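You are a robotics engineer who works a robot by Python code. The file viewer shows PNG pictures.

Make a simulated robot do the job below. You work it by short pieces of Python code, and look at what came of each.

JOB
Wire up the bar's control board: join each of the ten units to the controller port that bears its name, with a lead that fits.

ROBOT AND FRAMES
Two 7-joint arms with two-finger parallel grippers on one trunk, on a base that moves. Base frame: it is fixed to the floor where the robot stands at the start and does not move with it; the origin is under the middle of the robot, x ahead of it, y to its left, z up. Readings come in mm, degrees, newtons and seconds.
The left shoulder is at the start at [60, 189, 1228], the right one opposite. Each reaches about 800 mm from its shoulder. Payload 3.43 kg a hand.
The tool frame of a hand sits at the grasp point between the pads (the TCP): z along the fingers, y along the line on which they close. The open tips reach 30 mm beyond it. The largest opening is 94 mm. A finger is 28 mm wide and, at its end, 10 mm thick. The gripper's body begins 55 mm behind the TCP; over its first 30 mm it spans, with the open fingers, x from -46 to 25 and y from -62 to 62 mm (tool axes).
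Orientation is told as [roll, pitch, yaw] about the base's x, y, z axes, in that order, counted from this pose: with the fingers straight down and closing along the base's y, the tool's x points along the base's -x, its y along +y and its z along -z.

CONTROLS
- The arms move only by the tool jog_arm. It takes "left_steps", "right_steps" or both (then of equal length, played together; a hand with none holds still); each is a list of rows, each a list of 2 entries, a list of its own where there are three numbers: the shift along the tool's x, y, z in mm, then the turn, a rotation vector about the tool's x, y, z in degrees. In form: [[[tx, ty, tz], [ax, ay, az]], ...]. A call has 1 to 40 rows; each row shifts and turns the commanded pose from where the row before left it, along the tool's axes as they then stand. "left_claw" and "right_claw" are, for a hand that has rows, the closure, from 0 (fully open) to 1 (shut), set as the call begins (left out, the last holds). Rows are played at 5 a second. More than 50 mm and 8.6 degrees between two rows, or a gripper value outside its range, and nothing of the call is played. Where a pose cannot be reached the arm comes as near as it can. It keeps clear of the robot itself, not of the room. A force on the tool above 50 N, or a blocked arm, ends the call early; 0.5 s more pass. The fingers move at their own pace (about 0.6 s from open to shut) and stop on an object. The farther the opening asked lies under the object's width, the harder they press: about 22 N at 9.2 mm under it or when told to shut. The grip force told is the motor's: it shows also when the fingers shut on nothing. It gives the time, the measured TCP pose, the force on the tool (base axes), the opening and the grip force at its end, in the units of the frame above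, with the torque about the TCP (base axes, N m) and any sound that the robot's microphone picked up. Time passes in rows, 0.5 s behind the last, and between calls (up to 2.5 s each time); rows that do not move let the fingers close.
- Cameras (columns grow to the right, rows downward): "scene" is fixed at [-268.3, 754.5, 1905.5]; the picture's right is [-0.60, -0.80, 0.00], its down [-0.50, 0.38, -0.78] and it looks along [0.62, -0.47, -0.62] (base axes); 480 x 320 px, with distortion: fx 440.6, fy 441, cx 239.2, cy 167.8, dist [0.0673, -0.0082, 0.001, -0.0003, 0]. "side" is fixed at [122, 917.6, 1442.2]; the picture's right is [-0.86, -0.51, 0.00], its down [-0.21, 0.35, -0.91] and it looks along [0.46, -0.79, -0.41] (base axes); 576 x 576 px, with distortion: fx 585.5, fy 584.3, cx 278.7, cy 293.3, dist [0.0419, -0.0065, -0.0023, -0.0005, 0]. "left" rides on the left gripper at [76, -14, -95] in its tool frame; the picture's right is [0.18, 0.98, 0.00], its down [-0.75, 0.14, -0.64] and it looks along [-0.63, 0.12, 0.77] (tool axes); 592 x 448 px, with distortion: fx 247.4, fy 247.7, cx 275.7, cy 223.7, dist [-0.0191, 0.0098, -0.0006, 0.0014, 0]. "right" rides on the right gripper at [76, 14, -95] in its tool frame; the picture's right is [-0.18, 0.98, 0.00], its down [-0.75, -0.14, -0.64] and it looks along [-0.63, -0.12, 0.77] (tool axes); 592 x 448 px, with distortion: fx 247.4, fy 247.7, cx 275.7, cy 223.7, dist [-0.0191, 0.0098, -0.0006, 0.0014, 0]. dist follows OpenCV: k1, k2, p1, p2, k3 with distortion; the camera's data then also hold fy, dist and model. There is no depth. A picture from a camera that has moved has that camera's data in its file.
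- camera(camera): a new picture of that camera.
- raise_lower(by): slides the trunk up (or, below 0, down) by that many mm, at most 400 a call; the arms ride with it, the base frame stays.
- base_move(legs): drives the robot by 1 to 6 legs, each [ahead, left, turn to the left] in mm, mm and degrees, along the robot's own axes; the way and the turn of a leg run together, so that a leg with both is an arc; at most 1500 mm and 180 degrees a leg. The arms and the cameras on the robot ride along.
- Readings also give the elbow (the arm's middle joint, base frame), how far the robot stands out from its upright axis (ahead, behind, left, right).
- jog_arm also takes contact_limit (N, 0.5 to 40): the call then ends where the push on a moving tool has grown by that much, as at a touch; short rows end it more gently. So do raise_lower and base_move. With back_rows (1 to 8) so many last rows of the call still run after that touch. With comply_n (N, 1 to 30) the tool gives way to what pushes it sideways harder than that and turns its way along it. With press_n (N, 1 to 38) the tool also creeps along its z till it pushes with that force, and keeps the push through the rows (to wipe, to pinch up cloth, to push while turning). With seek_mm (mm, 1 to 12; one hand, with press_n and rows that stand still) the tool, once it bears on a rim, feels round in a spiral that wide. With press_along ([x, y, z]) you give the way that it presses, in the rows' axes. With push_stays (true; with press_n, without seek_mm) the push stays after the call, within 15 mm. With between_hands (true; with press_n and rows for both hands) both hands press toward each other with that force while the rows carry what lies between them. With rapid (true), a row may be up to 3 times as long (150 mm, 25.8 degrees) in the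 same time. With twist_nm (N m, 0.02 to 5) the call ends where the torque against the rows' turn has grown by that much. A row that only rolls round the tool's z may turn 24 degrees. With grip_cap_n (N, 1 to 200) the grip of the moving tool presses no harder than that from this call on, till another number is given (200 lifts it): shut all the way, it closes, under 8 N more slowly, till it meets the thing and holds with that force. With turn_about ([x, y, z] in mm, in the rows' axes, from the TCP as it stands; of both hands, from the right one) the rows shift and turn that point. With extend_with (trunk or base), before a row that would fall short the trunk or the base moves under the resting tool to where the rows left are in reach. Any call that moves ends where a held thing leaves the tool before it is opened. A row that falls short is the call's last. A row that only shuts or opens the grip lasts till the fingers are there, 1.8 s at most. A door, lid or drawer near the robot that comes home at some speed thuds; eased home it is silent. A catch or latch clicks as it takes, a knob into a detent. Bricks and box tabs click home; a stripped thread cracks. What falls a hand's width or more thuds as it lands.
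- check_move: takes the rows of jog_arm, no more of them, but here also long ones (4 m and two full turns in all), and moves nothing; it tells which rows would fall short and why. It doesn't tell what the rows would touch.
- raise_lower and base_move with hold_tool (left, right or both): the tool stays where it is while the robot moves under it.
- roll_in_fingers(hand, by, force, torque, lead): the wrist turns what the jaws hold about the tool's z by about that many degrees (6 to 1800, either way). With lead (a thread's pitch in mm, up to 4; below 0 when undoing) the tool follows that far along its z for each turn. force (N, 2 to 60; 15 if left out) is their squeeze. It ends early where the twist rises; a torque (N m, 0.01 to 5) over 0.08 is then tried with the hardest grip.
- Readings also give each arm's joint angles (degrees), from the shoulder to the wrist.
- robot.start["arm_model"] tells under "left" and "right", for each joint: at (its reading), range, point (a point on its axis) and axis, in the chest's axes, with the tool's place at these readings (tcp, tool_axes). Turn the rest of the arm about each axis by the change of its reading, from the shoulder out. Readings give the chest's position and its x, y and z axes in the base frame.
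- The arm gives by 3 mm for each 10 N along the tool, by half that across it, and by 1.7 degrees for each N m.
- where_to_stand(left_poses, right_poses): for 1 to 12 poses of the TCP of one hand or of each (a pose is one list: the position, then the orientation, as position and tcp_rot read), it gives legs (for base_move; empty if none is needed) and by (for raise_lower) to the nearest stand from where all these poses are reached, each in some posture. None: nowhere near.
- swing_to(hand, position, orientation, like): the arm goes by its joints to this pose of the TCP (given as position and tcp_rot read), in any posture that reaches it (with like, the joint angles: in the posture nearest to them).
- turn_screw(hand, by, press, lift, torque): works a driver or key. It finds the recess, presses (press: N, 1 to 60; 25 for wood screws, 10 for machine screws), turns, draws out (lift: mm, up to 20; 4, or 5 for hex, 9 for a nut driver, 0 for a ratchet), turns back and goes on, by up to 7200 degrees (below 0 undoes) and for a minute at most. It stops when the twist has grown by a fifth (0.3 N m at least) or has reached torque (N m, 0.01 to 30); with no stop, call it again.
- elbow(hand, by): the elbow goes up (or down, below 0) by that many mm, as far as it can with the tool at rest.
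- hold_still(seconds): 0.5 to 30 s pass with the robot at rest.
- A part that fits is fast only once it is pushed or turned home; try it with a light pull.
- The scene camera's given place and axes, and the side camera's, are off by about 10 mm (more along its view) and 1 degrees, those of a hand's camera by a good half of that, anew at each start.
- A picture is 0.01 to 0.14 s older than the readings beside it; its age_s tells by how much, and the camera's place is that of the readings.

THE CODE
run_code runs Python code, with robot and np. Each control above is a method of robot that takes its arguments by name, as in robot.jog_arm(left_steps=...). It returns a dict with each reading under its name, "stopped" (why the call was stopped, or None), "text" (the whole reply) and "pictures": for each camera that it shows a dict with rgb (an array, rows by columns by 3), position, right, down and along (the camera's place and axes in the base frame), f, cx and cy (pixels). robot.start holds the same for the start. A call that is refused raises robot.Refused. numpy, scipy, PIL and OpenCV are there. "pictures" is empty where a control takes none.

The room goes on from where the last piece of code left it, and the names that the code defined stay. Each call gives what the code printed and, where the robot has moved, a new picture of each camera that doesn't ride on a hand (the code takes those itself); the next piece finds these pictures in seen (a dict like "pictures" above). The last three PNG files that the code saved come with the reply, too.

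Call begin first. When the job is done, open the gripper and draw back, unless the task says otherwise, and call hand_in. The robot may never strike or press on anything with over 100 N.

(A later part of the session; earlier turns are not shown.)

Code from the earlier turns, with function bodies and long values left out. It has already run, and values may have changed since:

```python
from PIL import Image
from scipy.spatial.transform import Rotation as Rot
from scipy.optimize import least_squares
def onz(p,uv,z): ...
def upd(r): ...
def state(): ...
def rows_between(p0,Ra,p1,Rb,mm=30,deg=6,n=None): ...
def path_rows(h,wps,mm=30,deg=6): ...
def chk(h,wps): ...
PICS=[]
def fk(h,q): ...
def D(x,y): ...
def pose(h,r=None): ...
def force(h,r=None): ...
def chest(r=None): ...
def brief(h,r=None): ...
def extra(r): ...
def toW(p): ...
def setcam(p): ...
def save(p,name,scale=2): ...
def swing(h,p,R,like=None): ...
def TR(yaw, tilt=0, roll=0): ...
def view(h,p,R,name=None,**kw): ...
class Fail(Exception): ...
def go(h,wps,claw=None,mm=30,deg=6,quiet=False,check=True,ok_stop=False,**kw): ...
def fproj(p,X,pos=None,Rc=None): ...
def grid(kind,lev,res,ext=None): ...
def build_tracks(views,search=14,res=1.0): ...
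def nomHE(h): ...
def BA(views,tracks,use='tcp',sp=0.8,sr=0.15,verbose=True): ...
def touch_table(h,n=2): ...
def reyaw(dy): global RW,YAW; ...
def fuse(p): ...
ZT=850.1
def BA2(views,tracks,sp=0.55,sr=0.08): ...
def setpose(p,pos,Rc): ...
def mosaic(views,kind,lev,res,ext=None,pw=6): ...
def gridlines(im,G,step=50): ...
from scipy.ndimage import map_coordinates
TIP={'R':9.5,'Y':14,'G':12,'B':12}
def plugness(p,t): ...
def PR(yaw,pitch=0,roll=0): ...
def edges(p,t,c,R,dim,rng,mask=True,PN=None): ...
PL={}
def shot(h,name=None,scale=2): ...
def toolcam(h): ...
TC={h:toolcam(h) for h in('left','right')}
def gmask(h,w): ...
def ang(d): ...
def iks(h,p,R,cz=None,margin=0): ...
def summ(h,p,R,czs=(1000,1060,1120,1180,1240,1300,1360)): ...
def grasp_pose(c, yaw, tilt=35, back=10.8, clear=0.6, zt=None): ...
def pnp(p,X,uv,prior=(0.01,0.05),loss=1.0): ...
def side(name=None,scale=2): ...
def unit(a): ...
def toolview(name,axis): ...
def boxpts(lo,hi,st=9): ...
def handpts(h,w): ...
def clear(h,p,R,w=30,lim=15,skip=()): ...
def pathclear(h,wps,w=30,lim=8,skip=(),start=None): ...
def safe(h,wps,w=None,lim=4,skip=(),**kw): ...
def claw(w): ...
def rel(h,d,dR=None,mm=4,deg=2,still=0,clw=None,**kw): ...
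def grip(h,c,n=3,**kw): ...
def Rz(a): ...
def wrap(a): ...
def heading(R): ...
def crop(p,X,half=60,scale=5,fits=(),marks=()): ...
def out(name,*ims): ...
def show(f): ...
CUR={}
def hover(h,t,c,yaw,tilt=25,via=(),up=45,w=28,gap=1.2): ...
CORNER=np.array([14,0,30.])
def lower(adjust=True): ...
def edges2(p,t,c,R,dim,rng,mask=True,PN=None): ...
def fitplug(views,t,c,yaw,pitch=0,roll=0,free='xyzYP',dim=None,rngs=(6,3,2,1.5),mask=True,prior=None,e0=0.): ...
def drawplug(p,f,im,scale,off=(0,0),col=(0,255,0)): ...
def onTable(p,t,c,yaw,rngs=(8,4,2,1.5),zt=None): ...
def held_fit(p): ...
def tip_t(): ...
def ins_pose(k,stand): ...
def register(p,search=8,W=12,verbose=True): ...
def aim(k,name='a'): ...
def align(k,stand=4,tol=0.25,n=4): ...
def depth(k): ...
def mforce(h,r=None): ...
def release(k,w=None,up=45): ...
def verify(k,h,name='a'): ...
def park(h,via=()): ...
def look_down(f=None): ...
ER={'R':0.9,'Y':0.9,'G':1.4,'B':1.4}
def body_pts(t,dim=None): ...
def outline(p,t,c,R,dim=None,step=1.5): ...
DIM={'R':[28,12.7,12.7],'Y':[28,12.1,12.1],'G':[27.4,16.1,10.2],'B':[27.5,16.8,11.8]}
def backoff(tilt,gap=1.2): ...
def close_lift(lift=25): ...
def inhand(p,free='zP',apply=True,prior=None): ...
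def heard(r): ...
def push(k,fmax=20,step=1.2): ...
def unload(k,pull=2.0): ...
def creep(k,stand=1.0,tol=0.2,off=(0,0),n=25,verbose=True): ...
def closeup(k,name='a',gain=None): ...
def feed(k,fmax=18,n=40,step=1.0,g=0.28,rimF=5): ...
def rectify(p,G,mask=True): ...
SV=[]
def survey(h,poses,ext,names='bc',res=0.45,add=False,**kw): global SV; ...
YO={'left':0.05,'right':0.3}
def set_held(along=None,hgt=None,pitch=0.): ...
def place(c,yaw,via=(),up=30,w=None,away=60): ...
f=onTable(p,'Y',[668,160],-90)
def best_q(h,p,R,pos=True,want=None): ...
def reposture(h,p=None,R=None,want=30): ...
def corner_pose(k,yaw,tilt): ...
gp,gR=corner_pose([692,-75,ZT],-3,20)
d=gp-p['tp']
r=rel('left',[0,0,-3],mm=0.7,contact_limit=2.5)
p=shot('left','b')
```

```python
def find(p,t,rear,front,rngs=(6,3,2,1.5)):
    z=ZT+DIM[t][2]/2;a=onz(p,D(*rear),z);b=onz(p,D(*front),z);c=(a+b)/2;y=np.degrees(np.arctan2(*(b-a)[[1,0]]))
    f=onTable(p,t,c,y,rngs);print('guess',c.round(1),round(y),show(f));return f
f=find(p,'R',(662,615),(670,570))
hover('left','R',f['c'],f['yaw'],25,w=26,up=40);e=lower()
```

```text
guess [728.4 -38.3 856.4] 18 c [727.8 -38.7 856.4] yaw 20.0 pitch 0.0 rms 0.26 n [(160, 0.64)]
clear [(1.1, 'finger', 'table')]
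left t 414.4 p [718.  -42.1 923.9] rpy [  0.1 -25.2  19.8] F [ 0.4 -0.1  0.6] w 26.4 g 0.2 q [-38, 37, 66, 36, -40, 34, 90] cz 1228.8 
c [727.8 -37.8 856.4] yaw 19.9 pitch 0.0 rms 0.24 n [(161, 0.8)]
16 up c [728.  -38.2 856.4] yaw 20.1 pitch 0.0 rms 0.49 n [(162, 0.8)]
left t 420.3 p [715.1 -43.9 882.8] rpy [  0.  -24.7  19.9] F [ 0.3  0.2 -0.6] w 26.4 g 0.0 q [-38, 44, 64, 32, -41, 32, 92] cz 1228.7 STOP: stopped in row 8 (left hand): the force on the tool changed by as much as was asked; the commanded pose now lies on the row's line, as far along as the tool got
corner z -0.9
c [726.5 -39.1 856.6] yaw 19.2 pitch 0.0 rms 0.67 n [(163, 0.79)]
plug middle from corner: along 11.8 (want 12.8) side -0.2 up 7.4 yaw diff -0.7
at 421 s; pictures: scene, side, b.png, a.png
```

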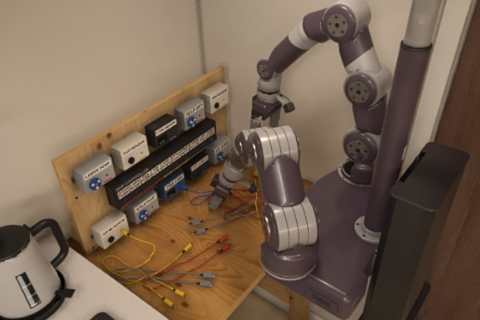

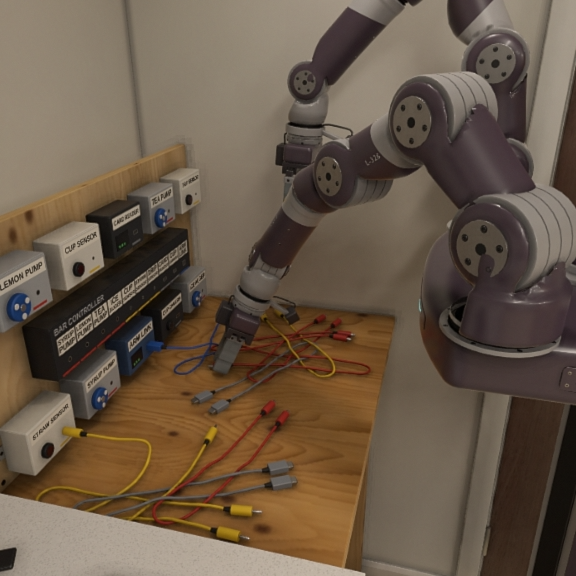

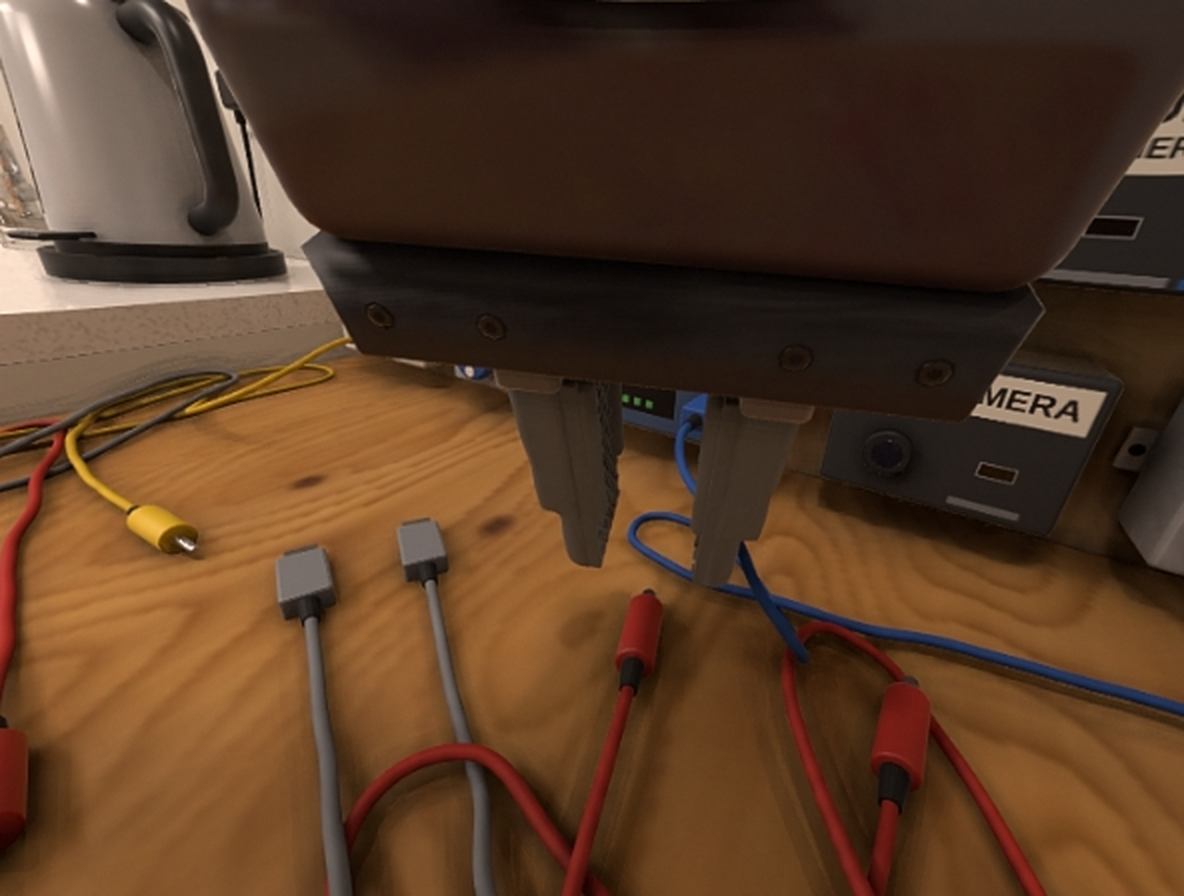

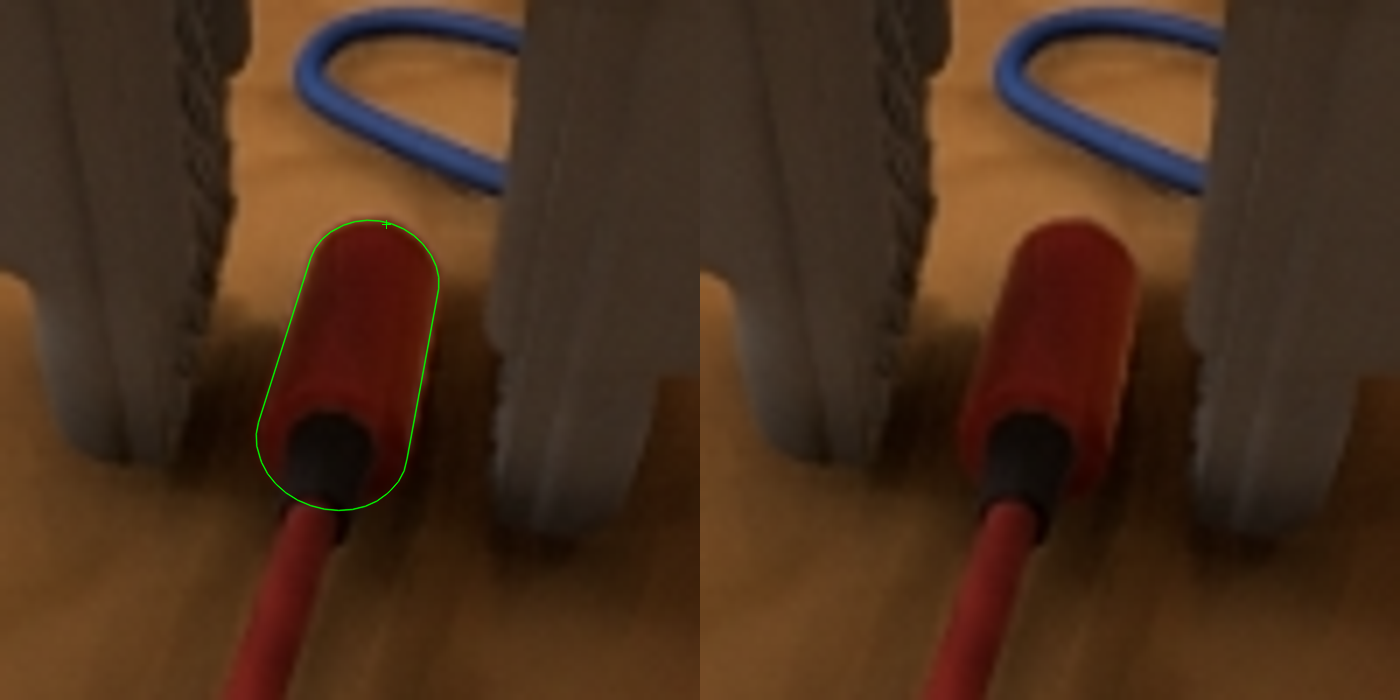

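```python
def adjust(lo=-0.3,hi=1.6,n=3):
    h=CUR['h'];want=backoff(CUR['tilt'],CUR['gap'])
    for i in range(n):
        e=CUR['e'];err=e[0]-want
        if lo<=err<=hi and abs(e[1])<1.6: break
        Q=Rz(heading(pose(h)[1]));rel(h,[0,0,3]);rel(h,Q@[err-0.5,e[1],0]);rel(h,[0,0,-7],mm=0.7,contact_limit=2.5);state();look_down()
adjust();close_lift(20);inhand(CUR['ref'],apply=False)
ip,iR=ins_pose('b1',22)
safe('left',[([735,0,930],TR(20,25)),([770,100,930],TR(8,25)),(ip,iR)],contact_limit=4)
state();e=aim('b1','c');save(CUR['pic'],'b');inhand(CUR['pic'],apply=False)
```

```text
corner z -0.1
c [727.3 -37.3 857.4] yaw 18.5 pitch 0.0 rms 0.63 n [(164, 0.72)]
plug middle from corner: along 14.3 (want 12.8) side 1.4 up 7.4 yaw diff -1.3
left t 425.4 p [713.  -43.9 883.4] rpy [  0.  -24.7  19.8] F [-0.2 -0.1  0.8] w 11.6 g 21.8 q [-38, 44, 64, 32, -41, 33, 92] cz 1228.8 
left t 427.8 p [713.7 -43.4 903.9] rpy [  0.  -24.7  19.8] F [-0.5 -0.4  0.4] w 11.6 g 22.1 q [-38, 40, 65, 34, -40, 33, 91] cz 1228.8 
inhand: no fit
left t 436.8 p [797.9 123.2 922.9] rpy [  0.  -25.4   0.1] F [-1.  -0.7  0.1] w 11.6 g 22.2 q [-11, 40, 50, 57, -32, 9, 42] cz 1227.5 
register n 17 med 0.09 dtcp [-0.36 -0.6  -0.62] drot [-0.04  0.05 -0.09]
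socket - tip [21.78 -0.93  0.26] axis yaw 0.1 pitch 0.3
inhand: no fit
at 437 s; pictures: scene, side, a.png, c.png, b.png
```

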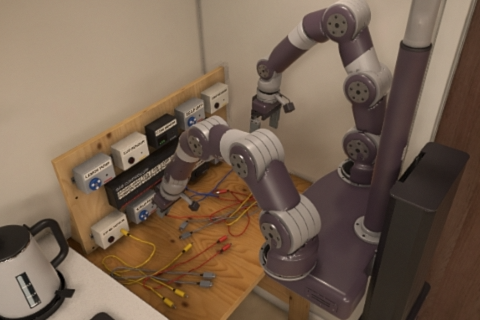

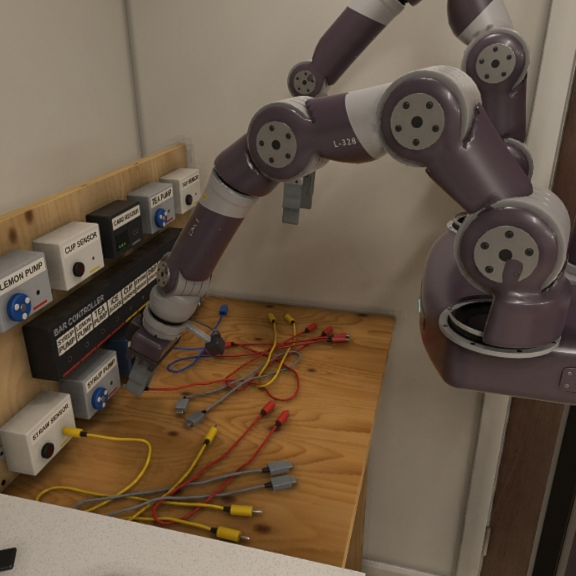

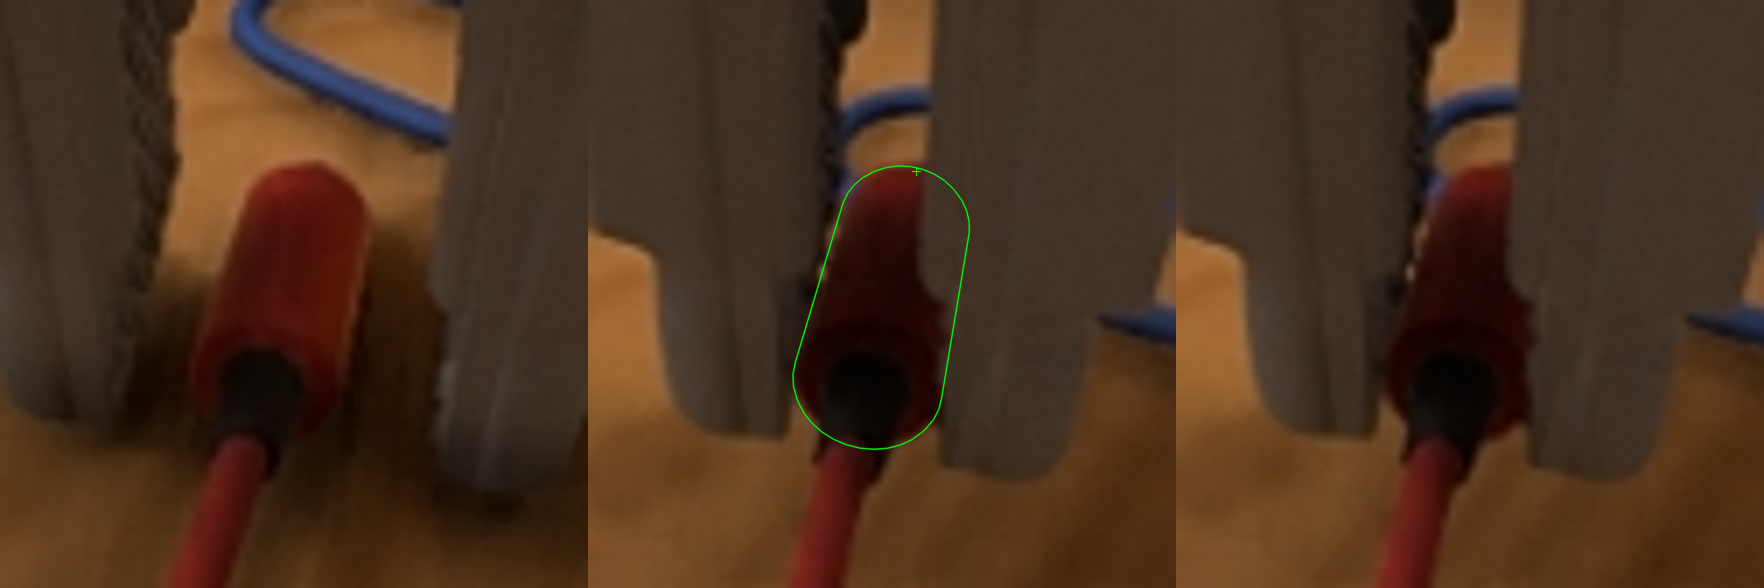

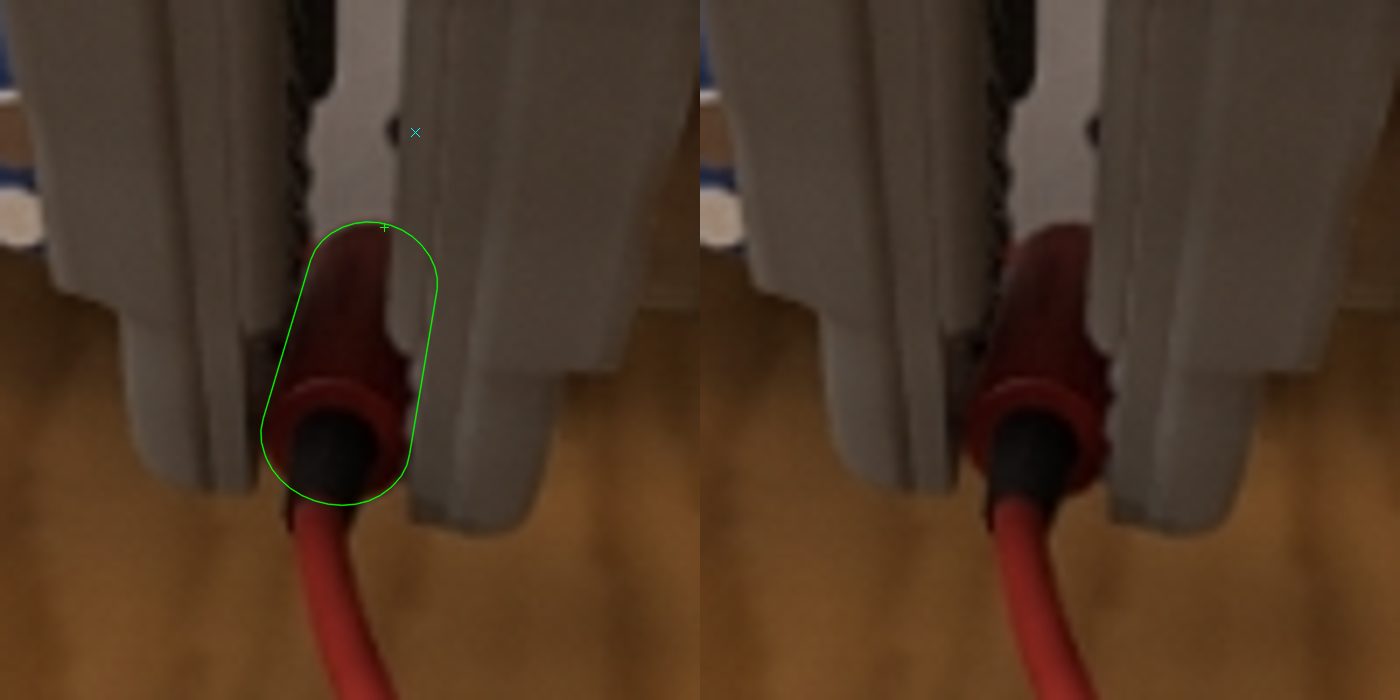

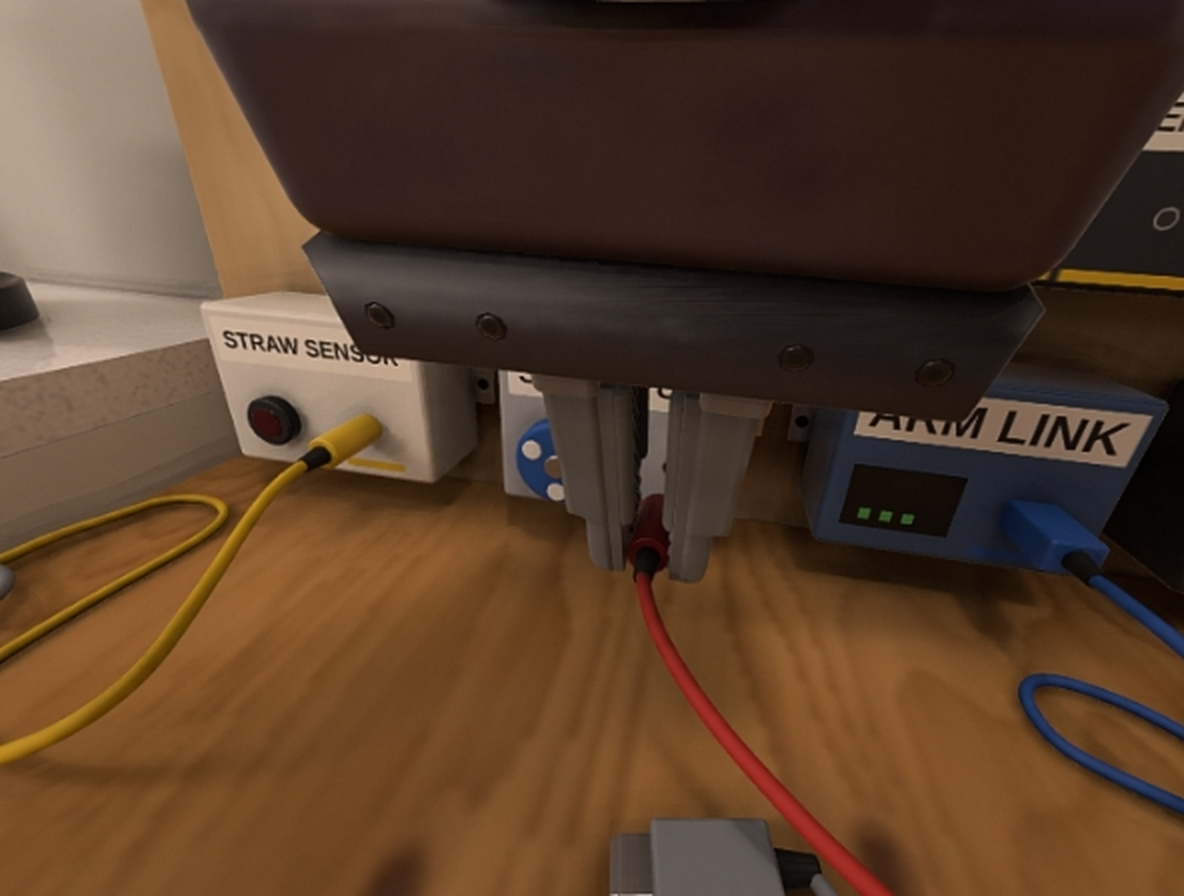

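```python
DIM['R']=[28,12.1,12.1]
RB_=3.6
def feats(h,t,tilt,hp,dy=0):
    R=TR(0,tilt);ct=CORNER+R.T@np.array([hp[0],YO[h],hp[1]]);Rt=R.T@PR(0,hp[2]);L,w,hh=DIM[t];r=ER[t]
    top=np.array([[L/2-r+r*np.sin(b),0,hh/2-r+r*np.cos(b)] for b in np.radians(np.arange(0,91,10))])
    uv=fproj(TC[h],ct+top@Rt.T);f=uv[np.argmax(uv[:,1])]
    b=fproj(TC[h],ct+Rt@[-L/2,0,RB_]);lat=unit(fproj(TC[h],ct+Rt@[0,1,0])-fproj(TC[h],ct))
    return np.array([f,b]),lat
def edge_at(p,uv,lat,rng=3.5,want=None):
    n=np.array([-lat[1],lat[0]]);n*=np.sign(n[1]);ds=np.arange(-rng-1,rng+1.01,0.1);im=p['rgb'].astype(np.float32)
    Q=uv+ds[:,None,None]*n+np.linspace(-1.2,1.2,5)[None,:,None]*lat
    C=np.stack([map_coordinates(im[...,k],[Q[...,1],Q[...,0]],order=3) for k in range(3)],-1).mean(1)
    G=C[16:]-C[:-16];dm=ds[8:-8];g=np.linalg.norm(G,axis=1)
    if want=='brighter': g=np.maximum(G.max(1),0)
    j=np.argmax(g/(1+0.5*(dm/rng)**2));lo=j;hi=j
    while lo>0 and g[lo-1]>0.6*g[j]: lo-=1
    while hi<len(g)-1 and g[hi+1]>0.6*g[j]: hi+=1
    w=g[lo:hi+1]-0.6*g[j]+1e-6;return uv+n*(w*dm[lo:hi+1]).sum()/w.sum(),g[j],n
def measure(p,h=None,t=None,tilt=None,hp=None,apply=True,rng=3.5,quiet=False):
    h=h or CUR['h'];t=t or CUR['t'];tilt=tilt or CUR['tilt'];hp=np.array(hp or CUR['hp'],float)
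    F,lat=feats(h,t,tilt,hp);e0,g0,n=edge_at(p,F[0],lat,rng);e1,g1,_=edge_at(p,F[1],lat,rng,'brighter')
    s=least_squares(lambda x:(feats(h,t,tilt,(hp[0],x[0],x[1]))[0]-[e0,e1])@n,hp[1:],diff_step=None,x_scale=1).x
    if not quiet: print('measure: h %.2f pitch %.1f (was %.2f %.1f) contrast %d %d  tip dz %.2f'%(s[0],s[1],hp[1],hp[2],g0,g1,s[0]-hp[1]+np.radians(s[1]-hp[2])*(14+TIP[t])))
    if apply: set_held(hp[0],s[0],s[1])
    return s
for i in(45,46,47,49,52): print(i,end=' ');measure(PICS[i],'left','Y',25,(13.5,7.4,0),apply=False)
for i in(86,87): print(i,end=' ');measure(PICS[i],'right','B',25,(15.3,6.6,0),apply=False)
measure(CUR['ref'],apply=False);measure(CUR['pic'],apply=False);print(CUR['hp'])
```

```text
45 measure: h 7.87 pitch 1.8 (was 7.40 0.0) contrast 31 65  tip dz 1.33
46 measure: h 7.82 pitch 1.6 (was 7.40 0.0) contrast 102 53  tip dz 1.21
47 measure: h 5.77 pitch -5.9 (was 7.40 0.0) contrast 11 2  tip dz -4.53
49 measure: h 7.76 pitch 1.4 (was 7.40 0.0) contrast 106 55  tip dz 1.06
52 measure: h 7.72 pitch 1.4 (was 7.40 0.0) contrast 80 53  tip dz 0.99
86 measure: h 6.76 pitch -1.8 (was 6.60 0.0) contrast 77 23  tip dz -0.64
87 measure: h 6.72 pitch -1.7 (was 6.60 0.0) contrast 38 15  tip dz -0.62
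measure: h 7.86 pitch 0.5 (was 7.35 0.0) contrast 72 14  tip dz 0.71
measure: h 7.69 pitch -0.9 (was 7.35 0.0) contrast 100 28  tip dz -0.01
(np.float64(14.27308346956456), np.float64(7.350000000000022), 0.0)
at 437 s; pictures: none, as the robot has not moved
```

```python
PB={'R':-1.4,'Y':-1.4,'B':0.8,'G':0.0}
def remeasure(p=None,rng=3.5):
    p=p or CUR['pic'];t=CUR['t'];hp=CUR['hp'];s=measure(p,hp=(hp[0],hp[1],hp[2]-PB[t]),apply=False,rng=rng);set_held(hp[0],s[0],s[1]+PB[t])
def approach(k,stand=2.0,tol=0.4,n=22):
    h=CUR['h'];log=[]
    for i in range(n):
        d=-depth(k);p=CUR['pic'];log.append(d.round(1).tolist());rem=d[0]-stand;lat=np.abs(d[1:]).max()
        dR=CUR['Rt'].T@p['tR'].T;a=np.degrees(Rot.from_matrix(dR).magnitude())
        if rem<0.7 and lat<tol: break
        st=0 if rem<0.3 else (min(rem-5,12) if rem>7 else min(rem,1.6 if lat<0.9 or rem>3 else 0.5))
        mv=np.array([st,0.65*d[1],0.65*d[2]]) if rem<7 else np.array([st,d[1],d[2]])
        if a>0.6 and rem>5: mv+=p['tR']@tip_t()-CUR['Rt'].T@tip_t()
        else: dR=None
        r=rel(h,mv,dR,mm=3,contact_limit=3.5,still=2) if st>2 else rel(h,mv,dR,still=2)
        if r['stopped'] or np.abs(mforce(h)).max()>3.5: print('touch',mforce(h).round(1));d=-depth(k);break
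    print('approach',log,'rot err %.1f'%a);return d
def feed(k,fmax=19,n=45,step=1.0,g=0.28,rimF=5.5):
    h=CUR['h'];snd=[];last=-9;c=0;F=mforce(h);d=depth(k);log=[];res=None
    for i in range(n):
        lat=F[1:]*(np.abs(F[1:])>1.0);mv=np.r_[step if np.abs(F[1:]).max()<4 else 0,np.clip(g*lat,-1.5,1.5)]
        if d[0]<-0.6 and np.abs(F).max()<1.5: mv[1:]=-0.5*d[1:];mv[0]=0.8 if np.abs(d[1:]).max()<0.7 else 0.2
        r=rel(h,mv,still=3);F=mforce(h);d=depth(k);snd+=heard(r);log.append('%s%s%s'%(F.round(0).astype(int).tolist(),d.round(1).tolist(),'SNAP' if heard(r) else ''))
        c=c+1 if d[0]-last<0.15 else 0;last=max(last,d[0])
        if d[0]<2 and F[0]<-rimF and np.abs(F[1:]).max()<4: res='rim';break
        if F[0]<-fmax or np.abs(F[1:]).max()>14: break
        if snd and c>=3 and F[0]<-12: break
    print(' '.join(log).replace(', ',','));print(snd);CUR['seat']=d;return res or ('snap' if snd else 'nosnap')
def insert(k,up=70):
    approach(k);closeup(k,'c');res=feed(k);print(res);brief(CUR['h'])
    if res!='snap': closeup(k);measure(CUR['pic'],apply=False);return False
    unload(k);release(k,up=up);return True
remeasure();insert('b1')
```

```text
measure: h 7.69 pitch -0.9 (was 7.35 1.4) contrast 100 28  tip dz -0.59
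approach [[21.8, -0.9, 0.9], [10.3, 1.4, -0.1], [7.1, -0.7, -0.6], [4.8, -0.0, -0.5], [3.8, 0.3, 0.3], [2.5, -0.6, -0.1], [2.1, 0.5, -0.1], [1.7, -0.1, -0.1]] rot err 0.5
[0,0,-1][-0.6,-0.2,-0.8] [0,0,0][-1.0,-0.3,0.0] [0,0,-1][-0.5,0.2,0.1] [-2,-2,1][0.7,-0.1,0.2] [-2,-2,2][1.3,0.0,0.1] [-4,-1,3][1.9,0.0,0.1] [-3,-1,1][2.3,-0.0,0.1] [-5,-1,1][3.3,-0.1,0.1] [-6,-1,1][3.7,-0.1,0.1] [-8,1,0][4.1,-0.1,0.2] [-8,0,0][4.2,-0.1,0.2] [-9,1,1][4.8,-0.1,0.1] [-10,1,0][4.8,-0.1,0.2] [-10,0,1][4.9,-0.1,0.1] [-12,1,1][5.5,-0.1,0.1] [-9,1,-1][7.8,-0.1,0.1] [-10,1,0][8.9,-0.1,0.1]SNAP [-9,1,1][9.5,-0.0,0.1] [-11,-1,1][9.5,-0.1,0.1] [-14,-1,1][9.5,-0.1,0.1] [-17,0,2][9.5,-0.1,0.0]
['heard: snap']
snap
left t 465.4 p [828.4 121.9 922.2] rpy [  0.1 -25.9   0.2] F [-16.4  -0.2   1.3] w 11.6 g 22.3 q [-10, 49, 38, 56, -24, 12, 33] cz 1227.7 
pull test [ 2.6  0.9 -6.5] depth [ 9.45 -0.08  0.18] was [ 9.53 -0.09  0.04] []
left t 473.1 p [827.9 122.  921.9] rpy [ -0.1 -26.6   0.4] F [0.  0.9 0.2] w 21.8 g 0.0 q [-10, 47, 41, 56, -26, 11, 35] cz 1227.9 
left t 477.5 p [788.1 121.3 993.7] rpy [ -0.3 -27.1   0.4] F [-0.   0.2  1.2] w 21.8 g 0.1 q [-11, 27, 49, 68, -29, 11, 39] cz 1227.9 
register n 53 med 0.07 dtcp [-0.2  -0.84  0.3 ] drot [ 0.05 -0.03 -0.03]
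seat gap -1.1
at 478 s; pictures: scene, side, c.png, a.png, b.png
```

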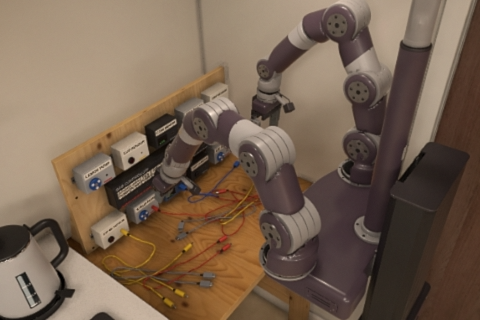

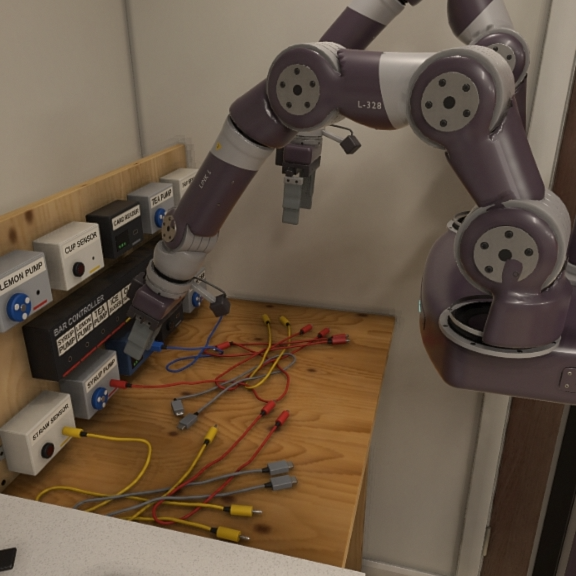

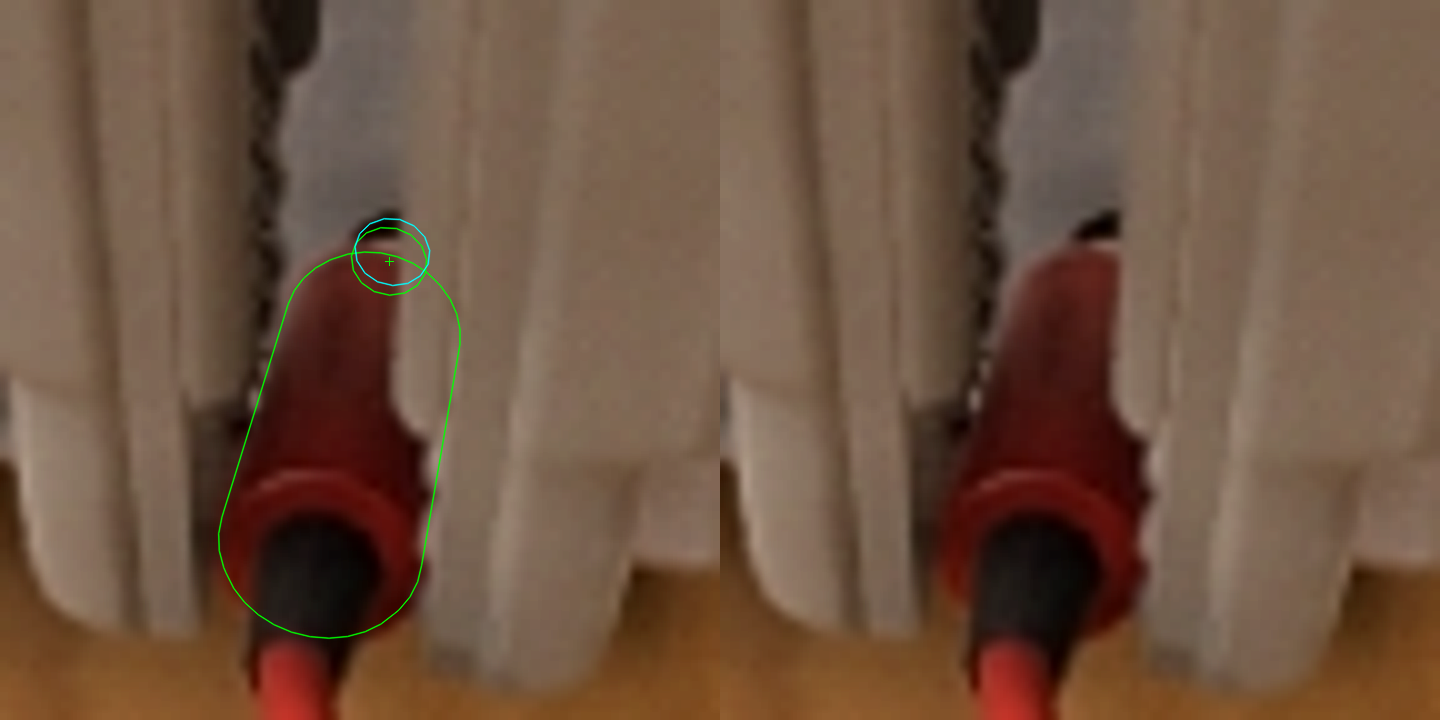

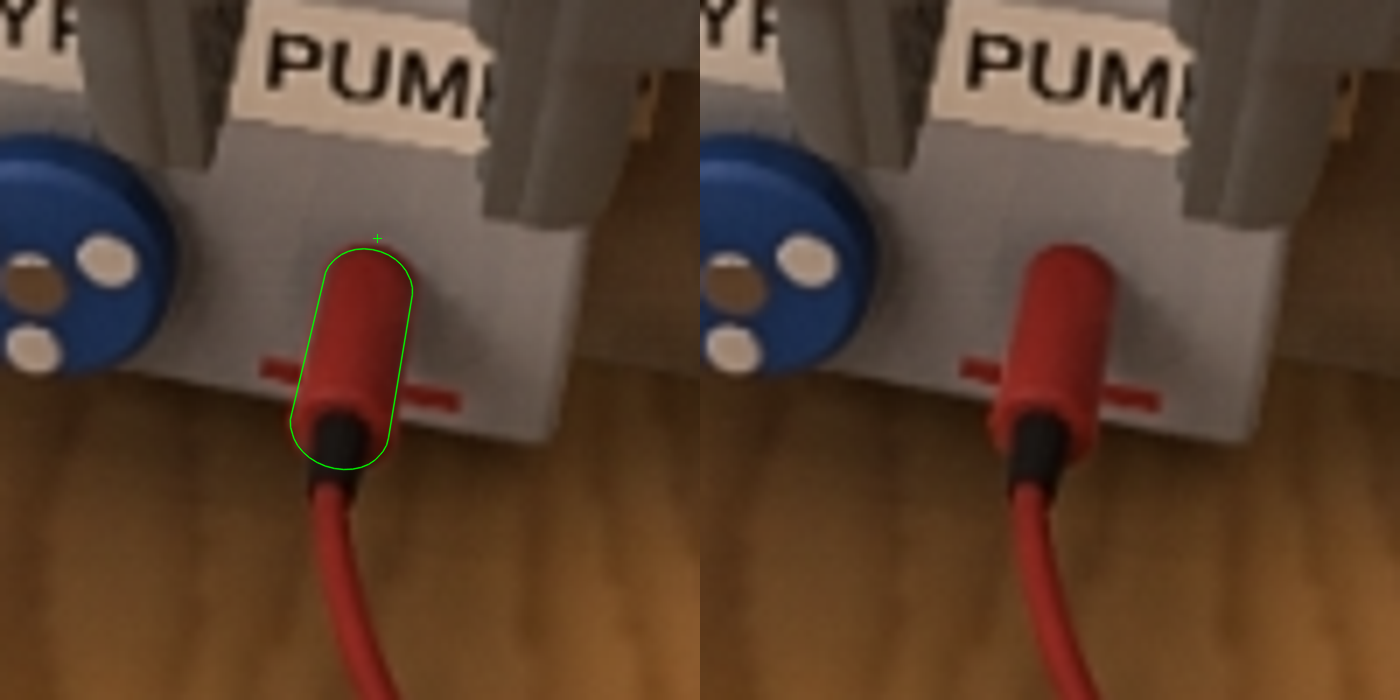

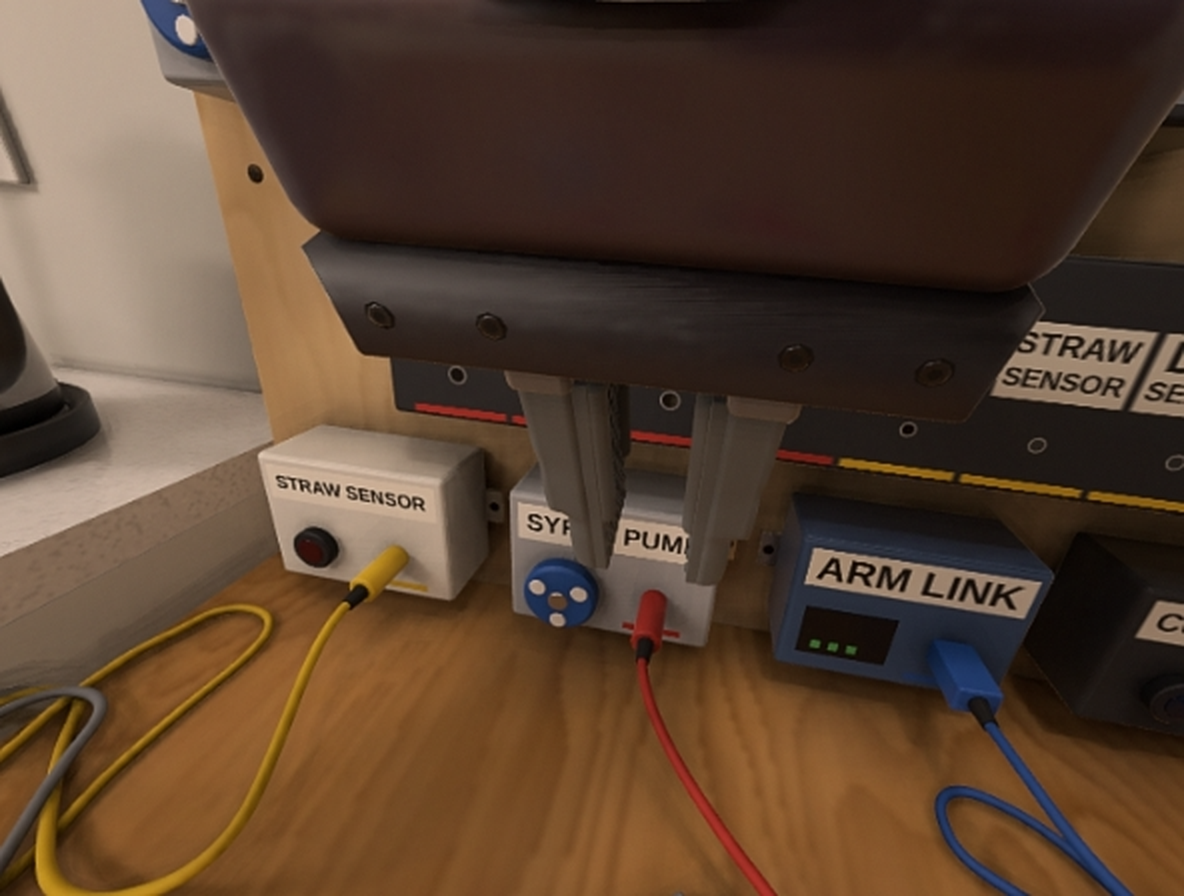

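```python
def unload(k,pull=2.0):
    h=CUR['h']
    for i in range(20):
        F=mforce(h);lat=np.clip(0.25*F[1:]*(np.abs(F[1:])>1.2),-1,1);r=rel(h,[-2.0 if F[0]<-5 else -1,lat[0],lat[1]],still=3);F=mforce(h)
        if F[0]>pull: break
    d=depth(k);print('pull test',F.round(1),'depth',d.round(2),'was',CUR['seat'].round(2),heard(r))
    if d[0]<CUR['seat'][0]-0.7 or F[0]<=pull: raise Fail('came out')
    rel(h,[1.0,0,0])
survey('left',[([700,100,1030],TR(0,5)),([600,100,1030],TR(0,0))],(480,870,-350,200),names='')
park('left')
survey('right',[([600,-180,1030],TR(0,0)),([710,-180,1030],TR(0,3)),([700,-50,1010],TR(0,3)),([610,-40,1010],TR(0,0))],(480,870,-350,200),names='xxbc',add=True)
im,G=mosaic(SV,'table',854,0.45,(480,870,-350,200),pw=14);Image.fromarray(gridlines(im,G)).save('a.png')
```

```text
[199, 200]
left t 482.3 p [ 602.8  100.6 1029.4] rpy [ 0.   0.1 -0.2] F [-0.8  0.8 -0.3] w 93.6 g 0.0 q [-18, 11, 40, 99, 0, 29, 18] cz 1228.9 
left t 484.3 p [ 608.4  250.7 1151.2] rpy [-0.1 -5.1  0.2] F [-0.7  0.2 -0.4] w 93.6 g 0.0 q [8, -5, 32, 106, 1, 42, -9] cz 1228.9 
[199, 200, 201, 202, 203, 204]
right t 491.9 p [ 609.8  -41.1 1009.6] rpy [-0.3 -0.2 -0.2] F [ 0.7 -0.1  0.6] w 94.4 g 0.0 q [-22, 29, 18, 110, -1, 23, 22] cz 1227.3
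at 492 s; pictures: scene, side, b.png, c.png, a.png
```

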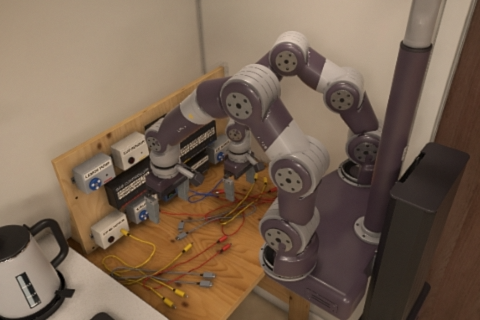

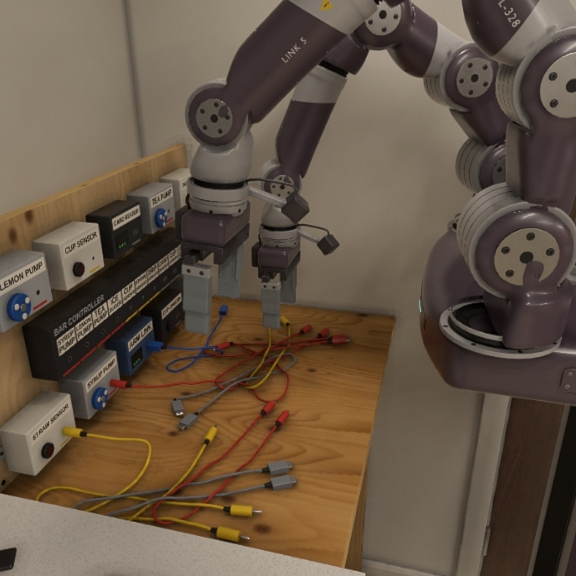

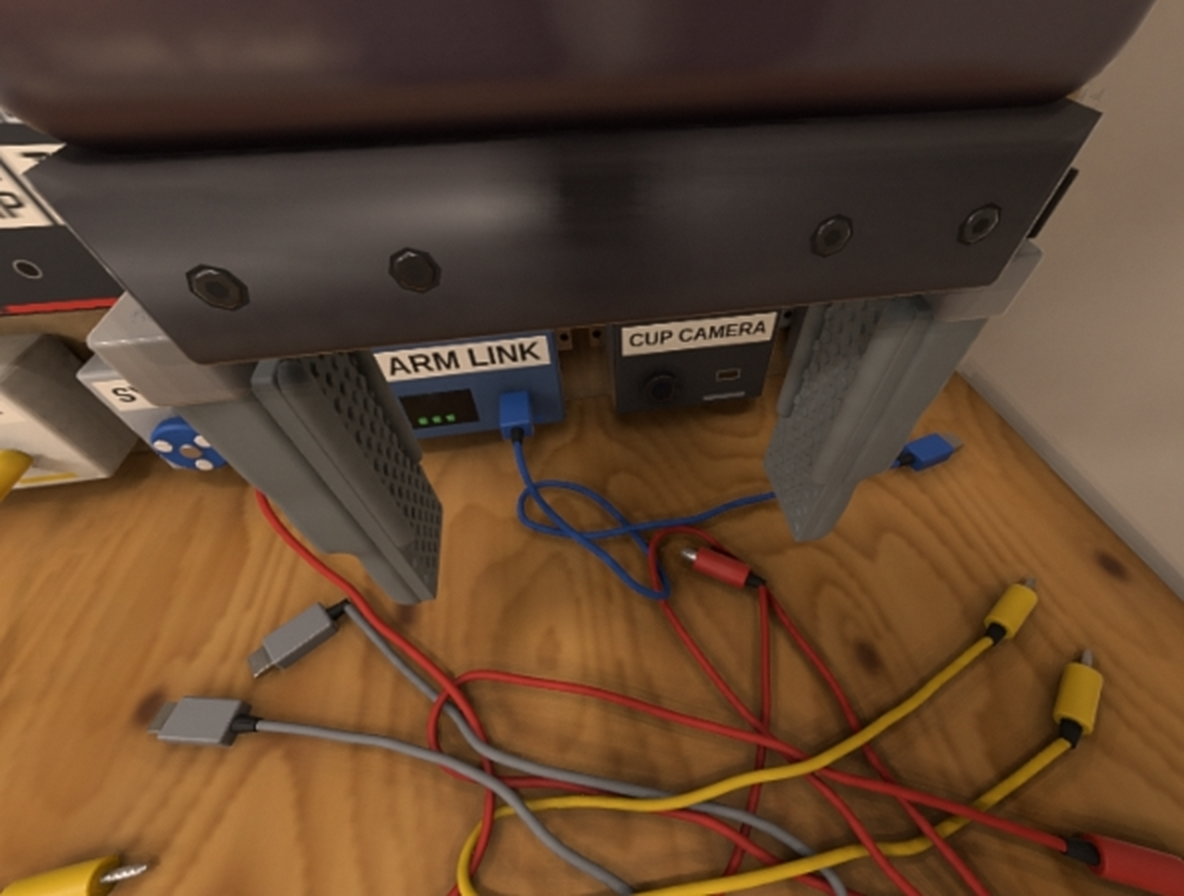

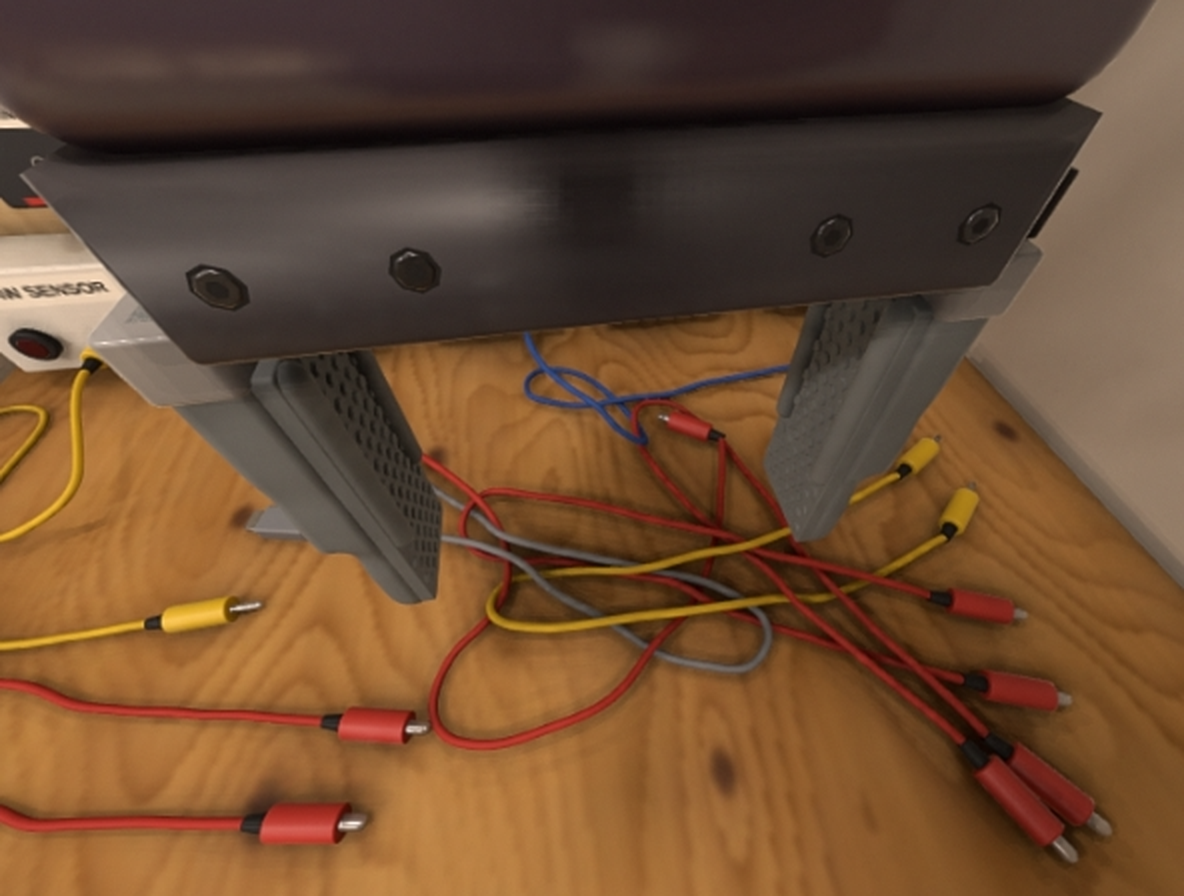

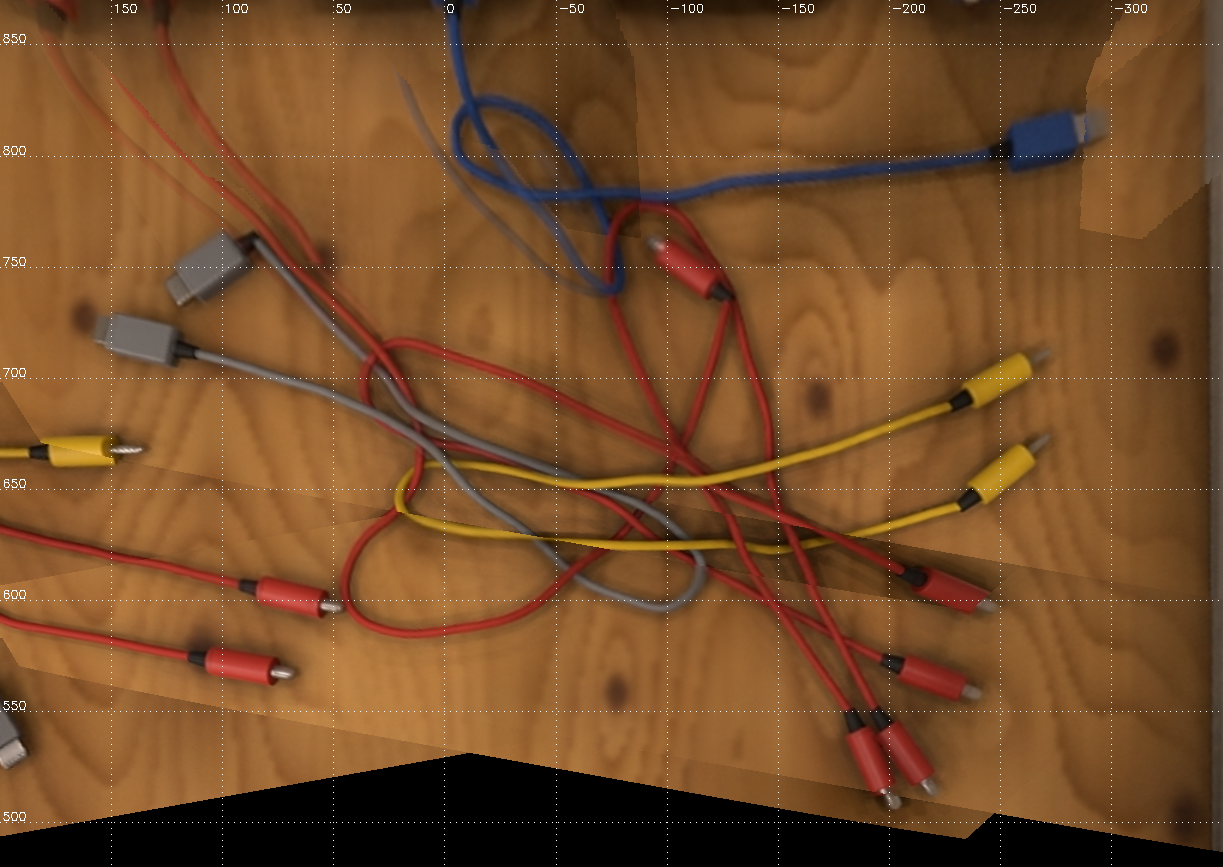

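```python
f=fitplug(SV[2:],'R',[748,-110,856],55,free='xyzYP');print(show(f))
CUR['name']='RB2'
hover('right','R',f['c'],f['yaw'],10,via=[([700,-110,980],TR(40,8))],w=22,up=40,gap=-1)
```

```text
c [ 747.7 -109.8  858.2] yaw 51.5 pitch -4.6 rms 0.63 n [(201, 0.44), (202, 0.62), (203, 0.66), (204, 0.36)]
clear [(1.1, 'finger', 'table')]
right t 494.4 p [ 746.3 -110.1  923.3] rpy [  0.1 -10.2  51.4] F [0.2 0.1 1.1] w 21.2 g 0.0 q [-5, 52, 19, 81, 20, 23, -65] cz 1227.7 
c [ 750.8 -110.6  856.2] yaw 67.5 pitch 0.0 rms 0.76 n [(205, 0.42)]
at 495 s; pictures: scene, side, a.png, b.png
```

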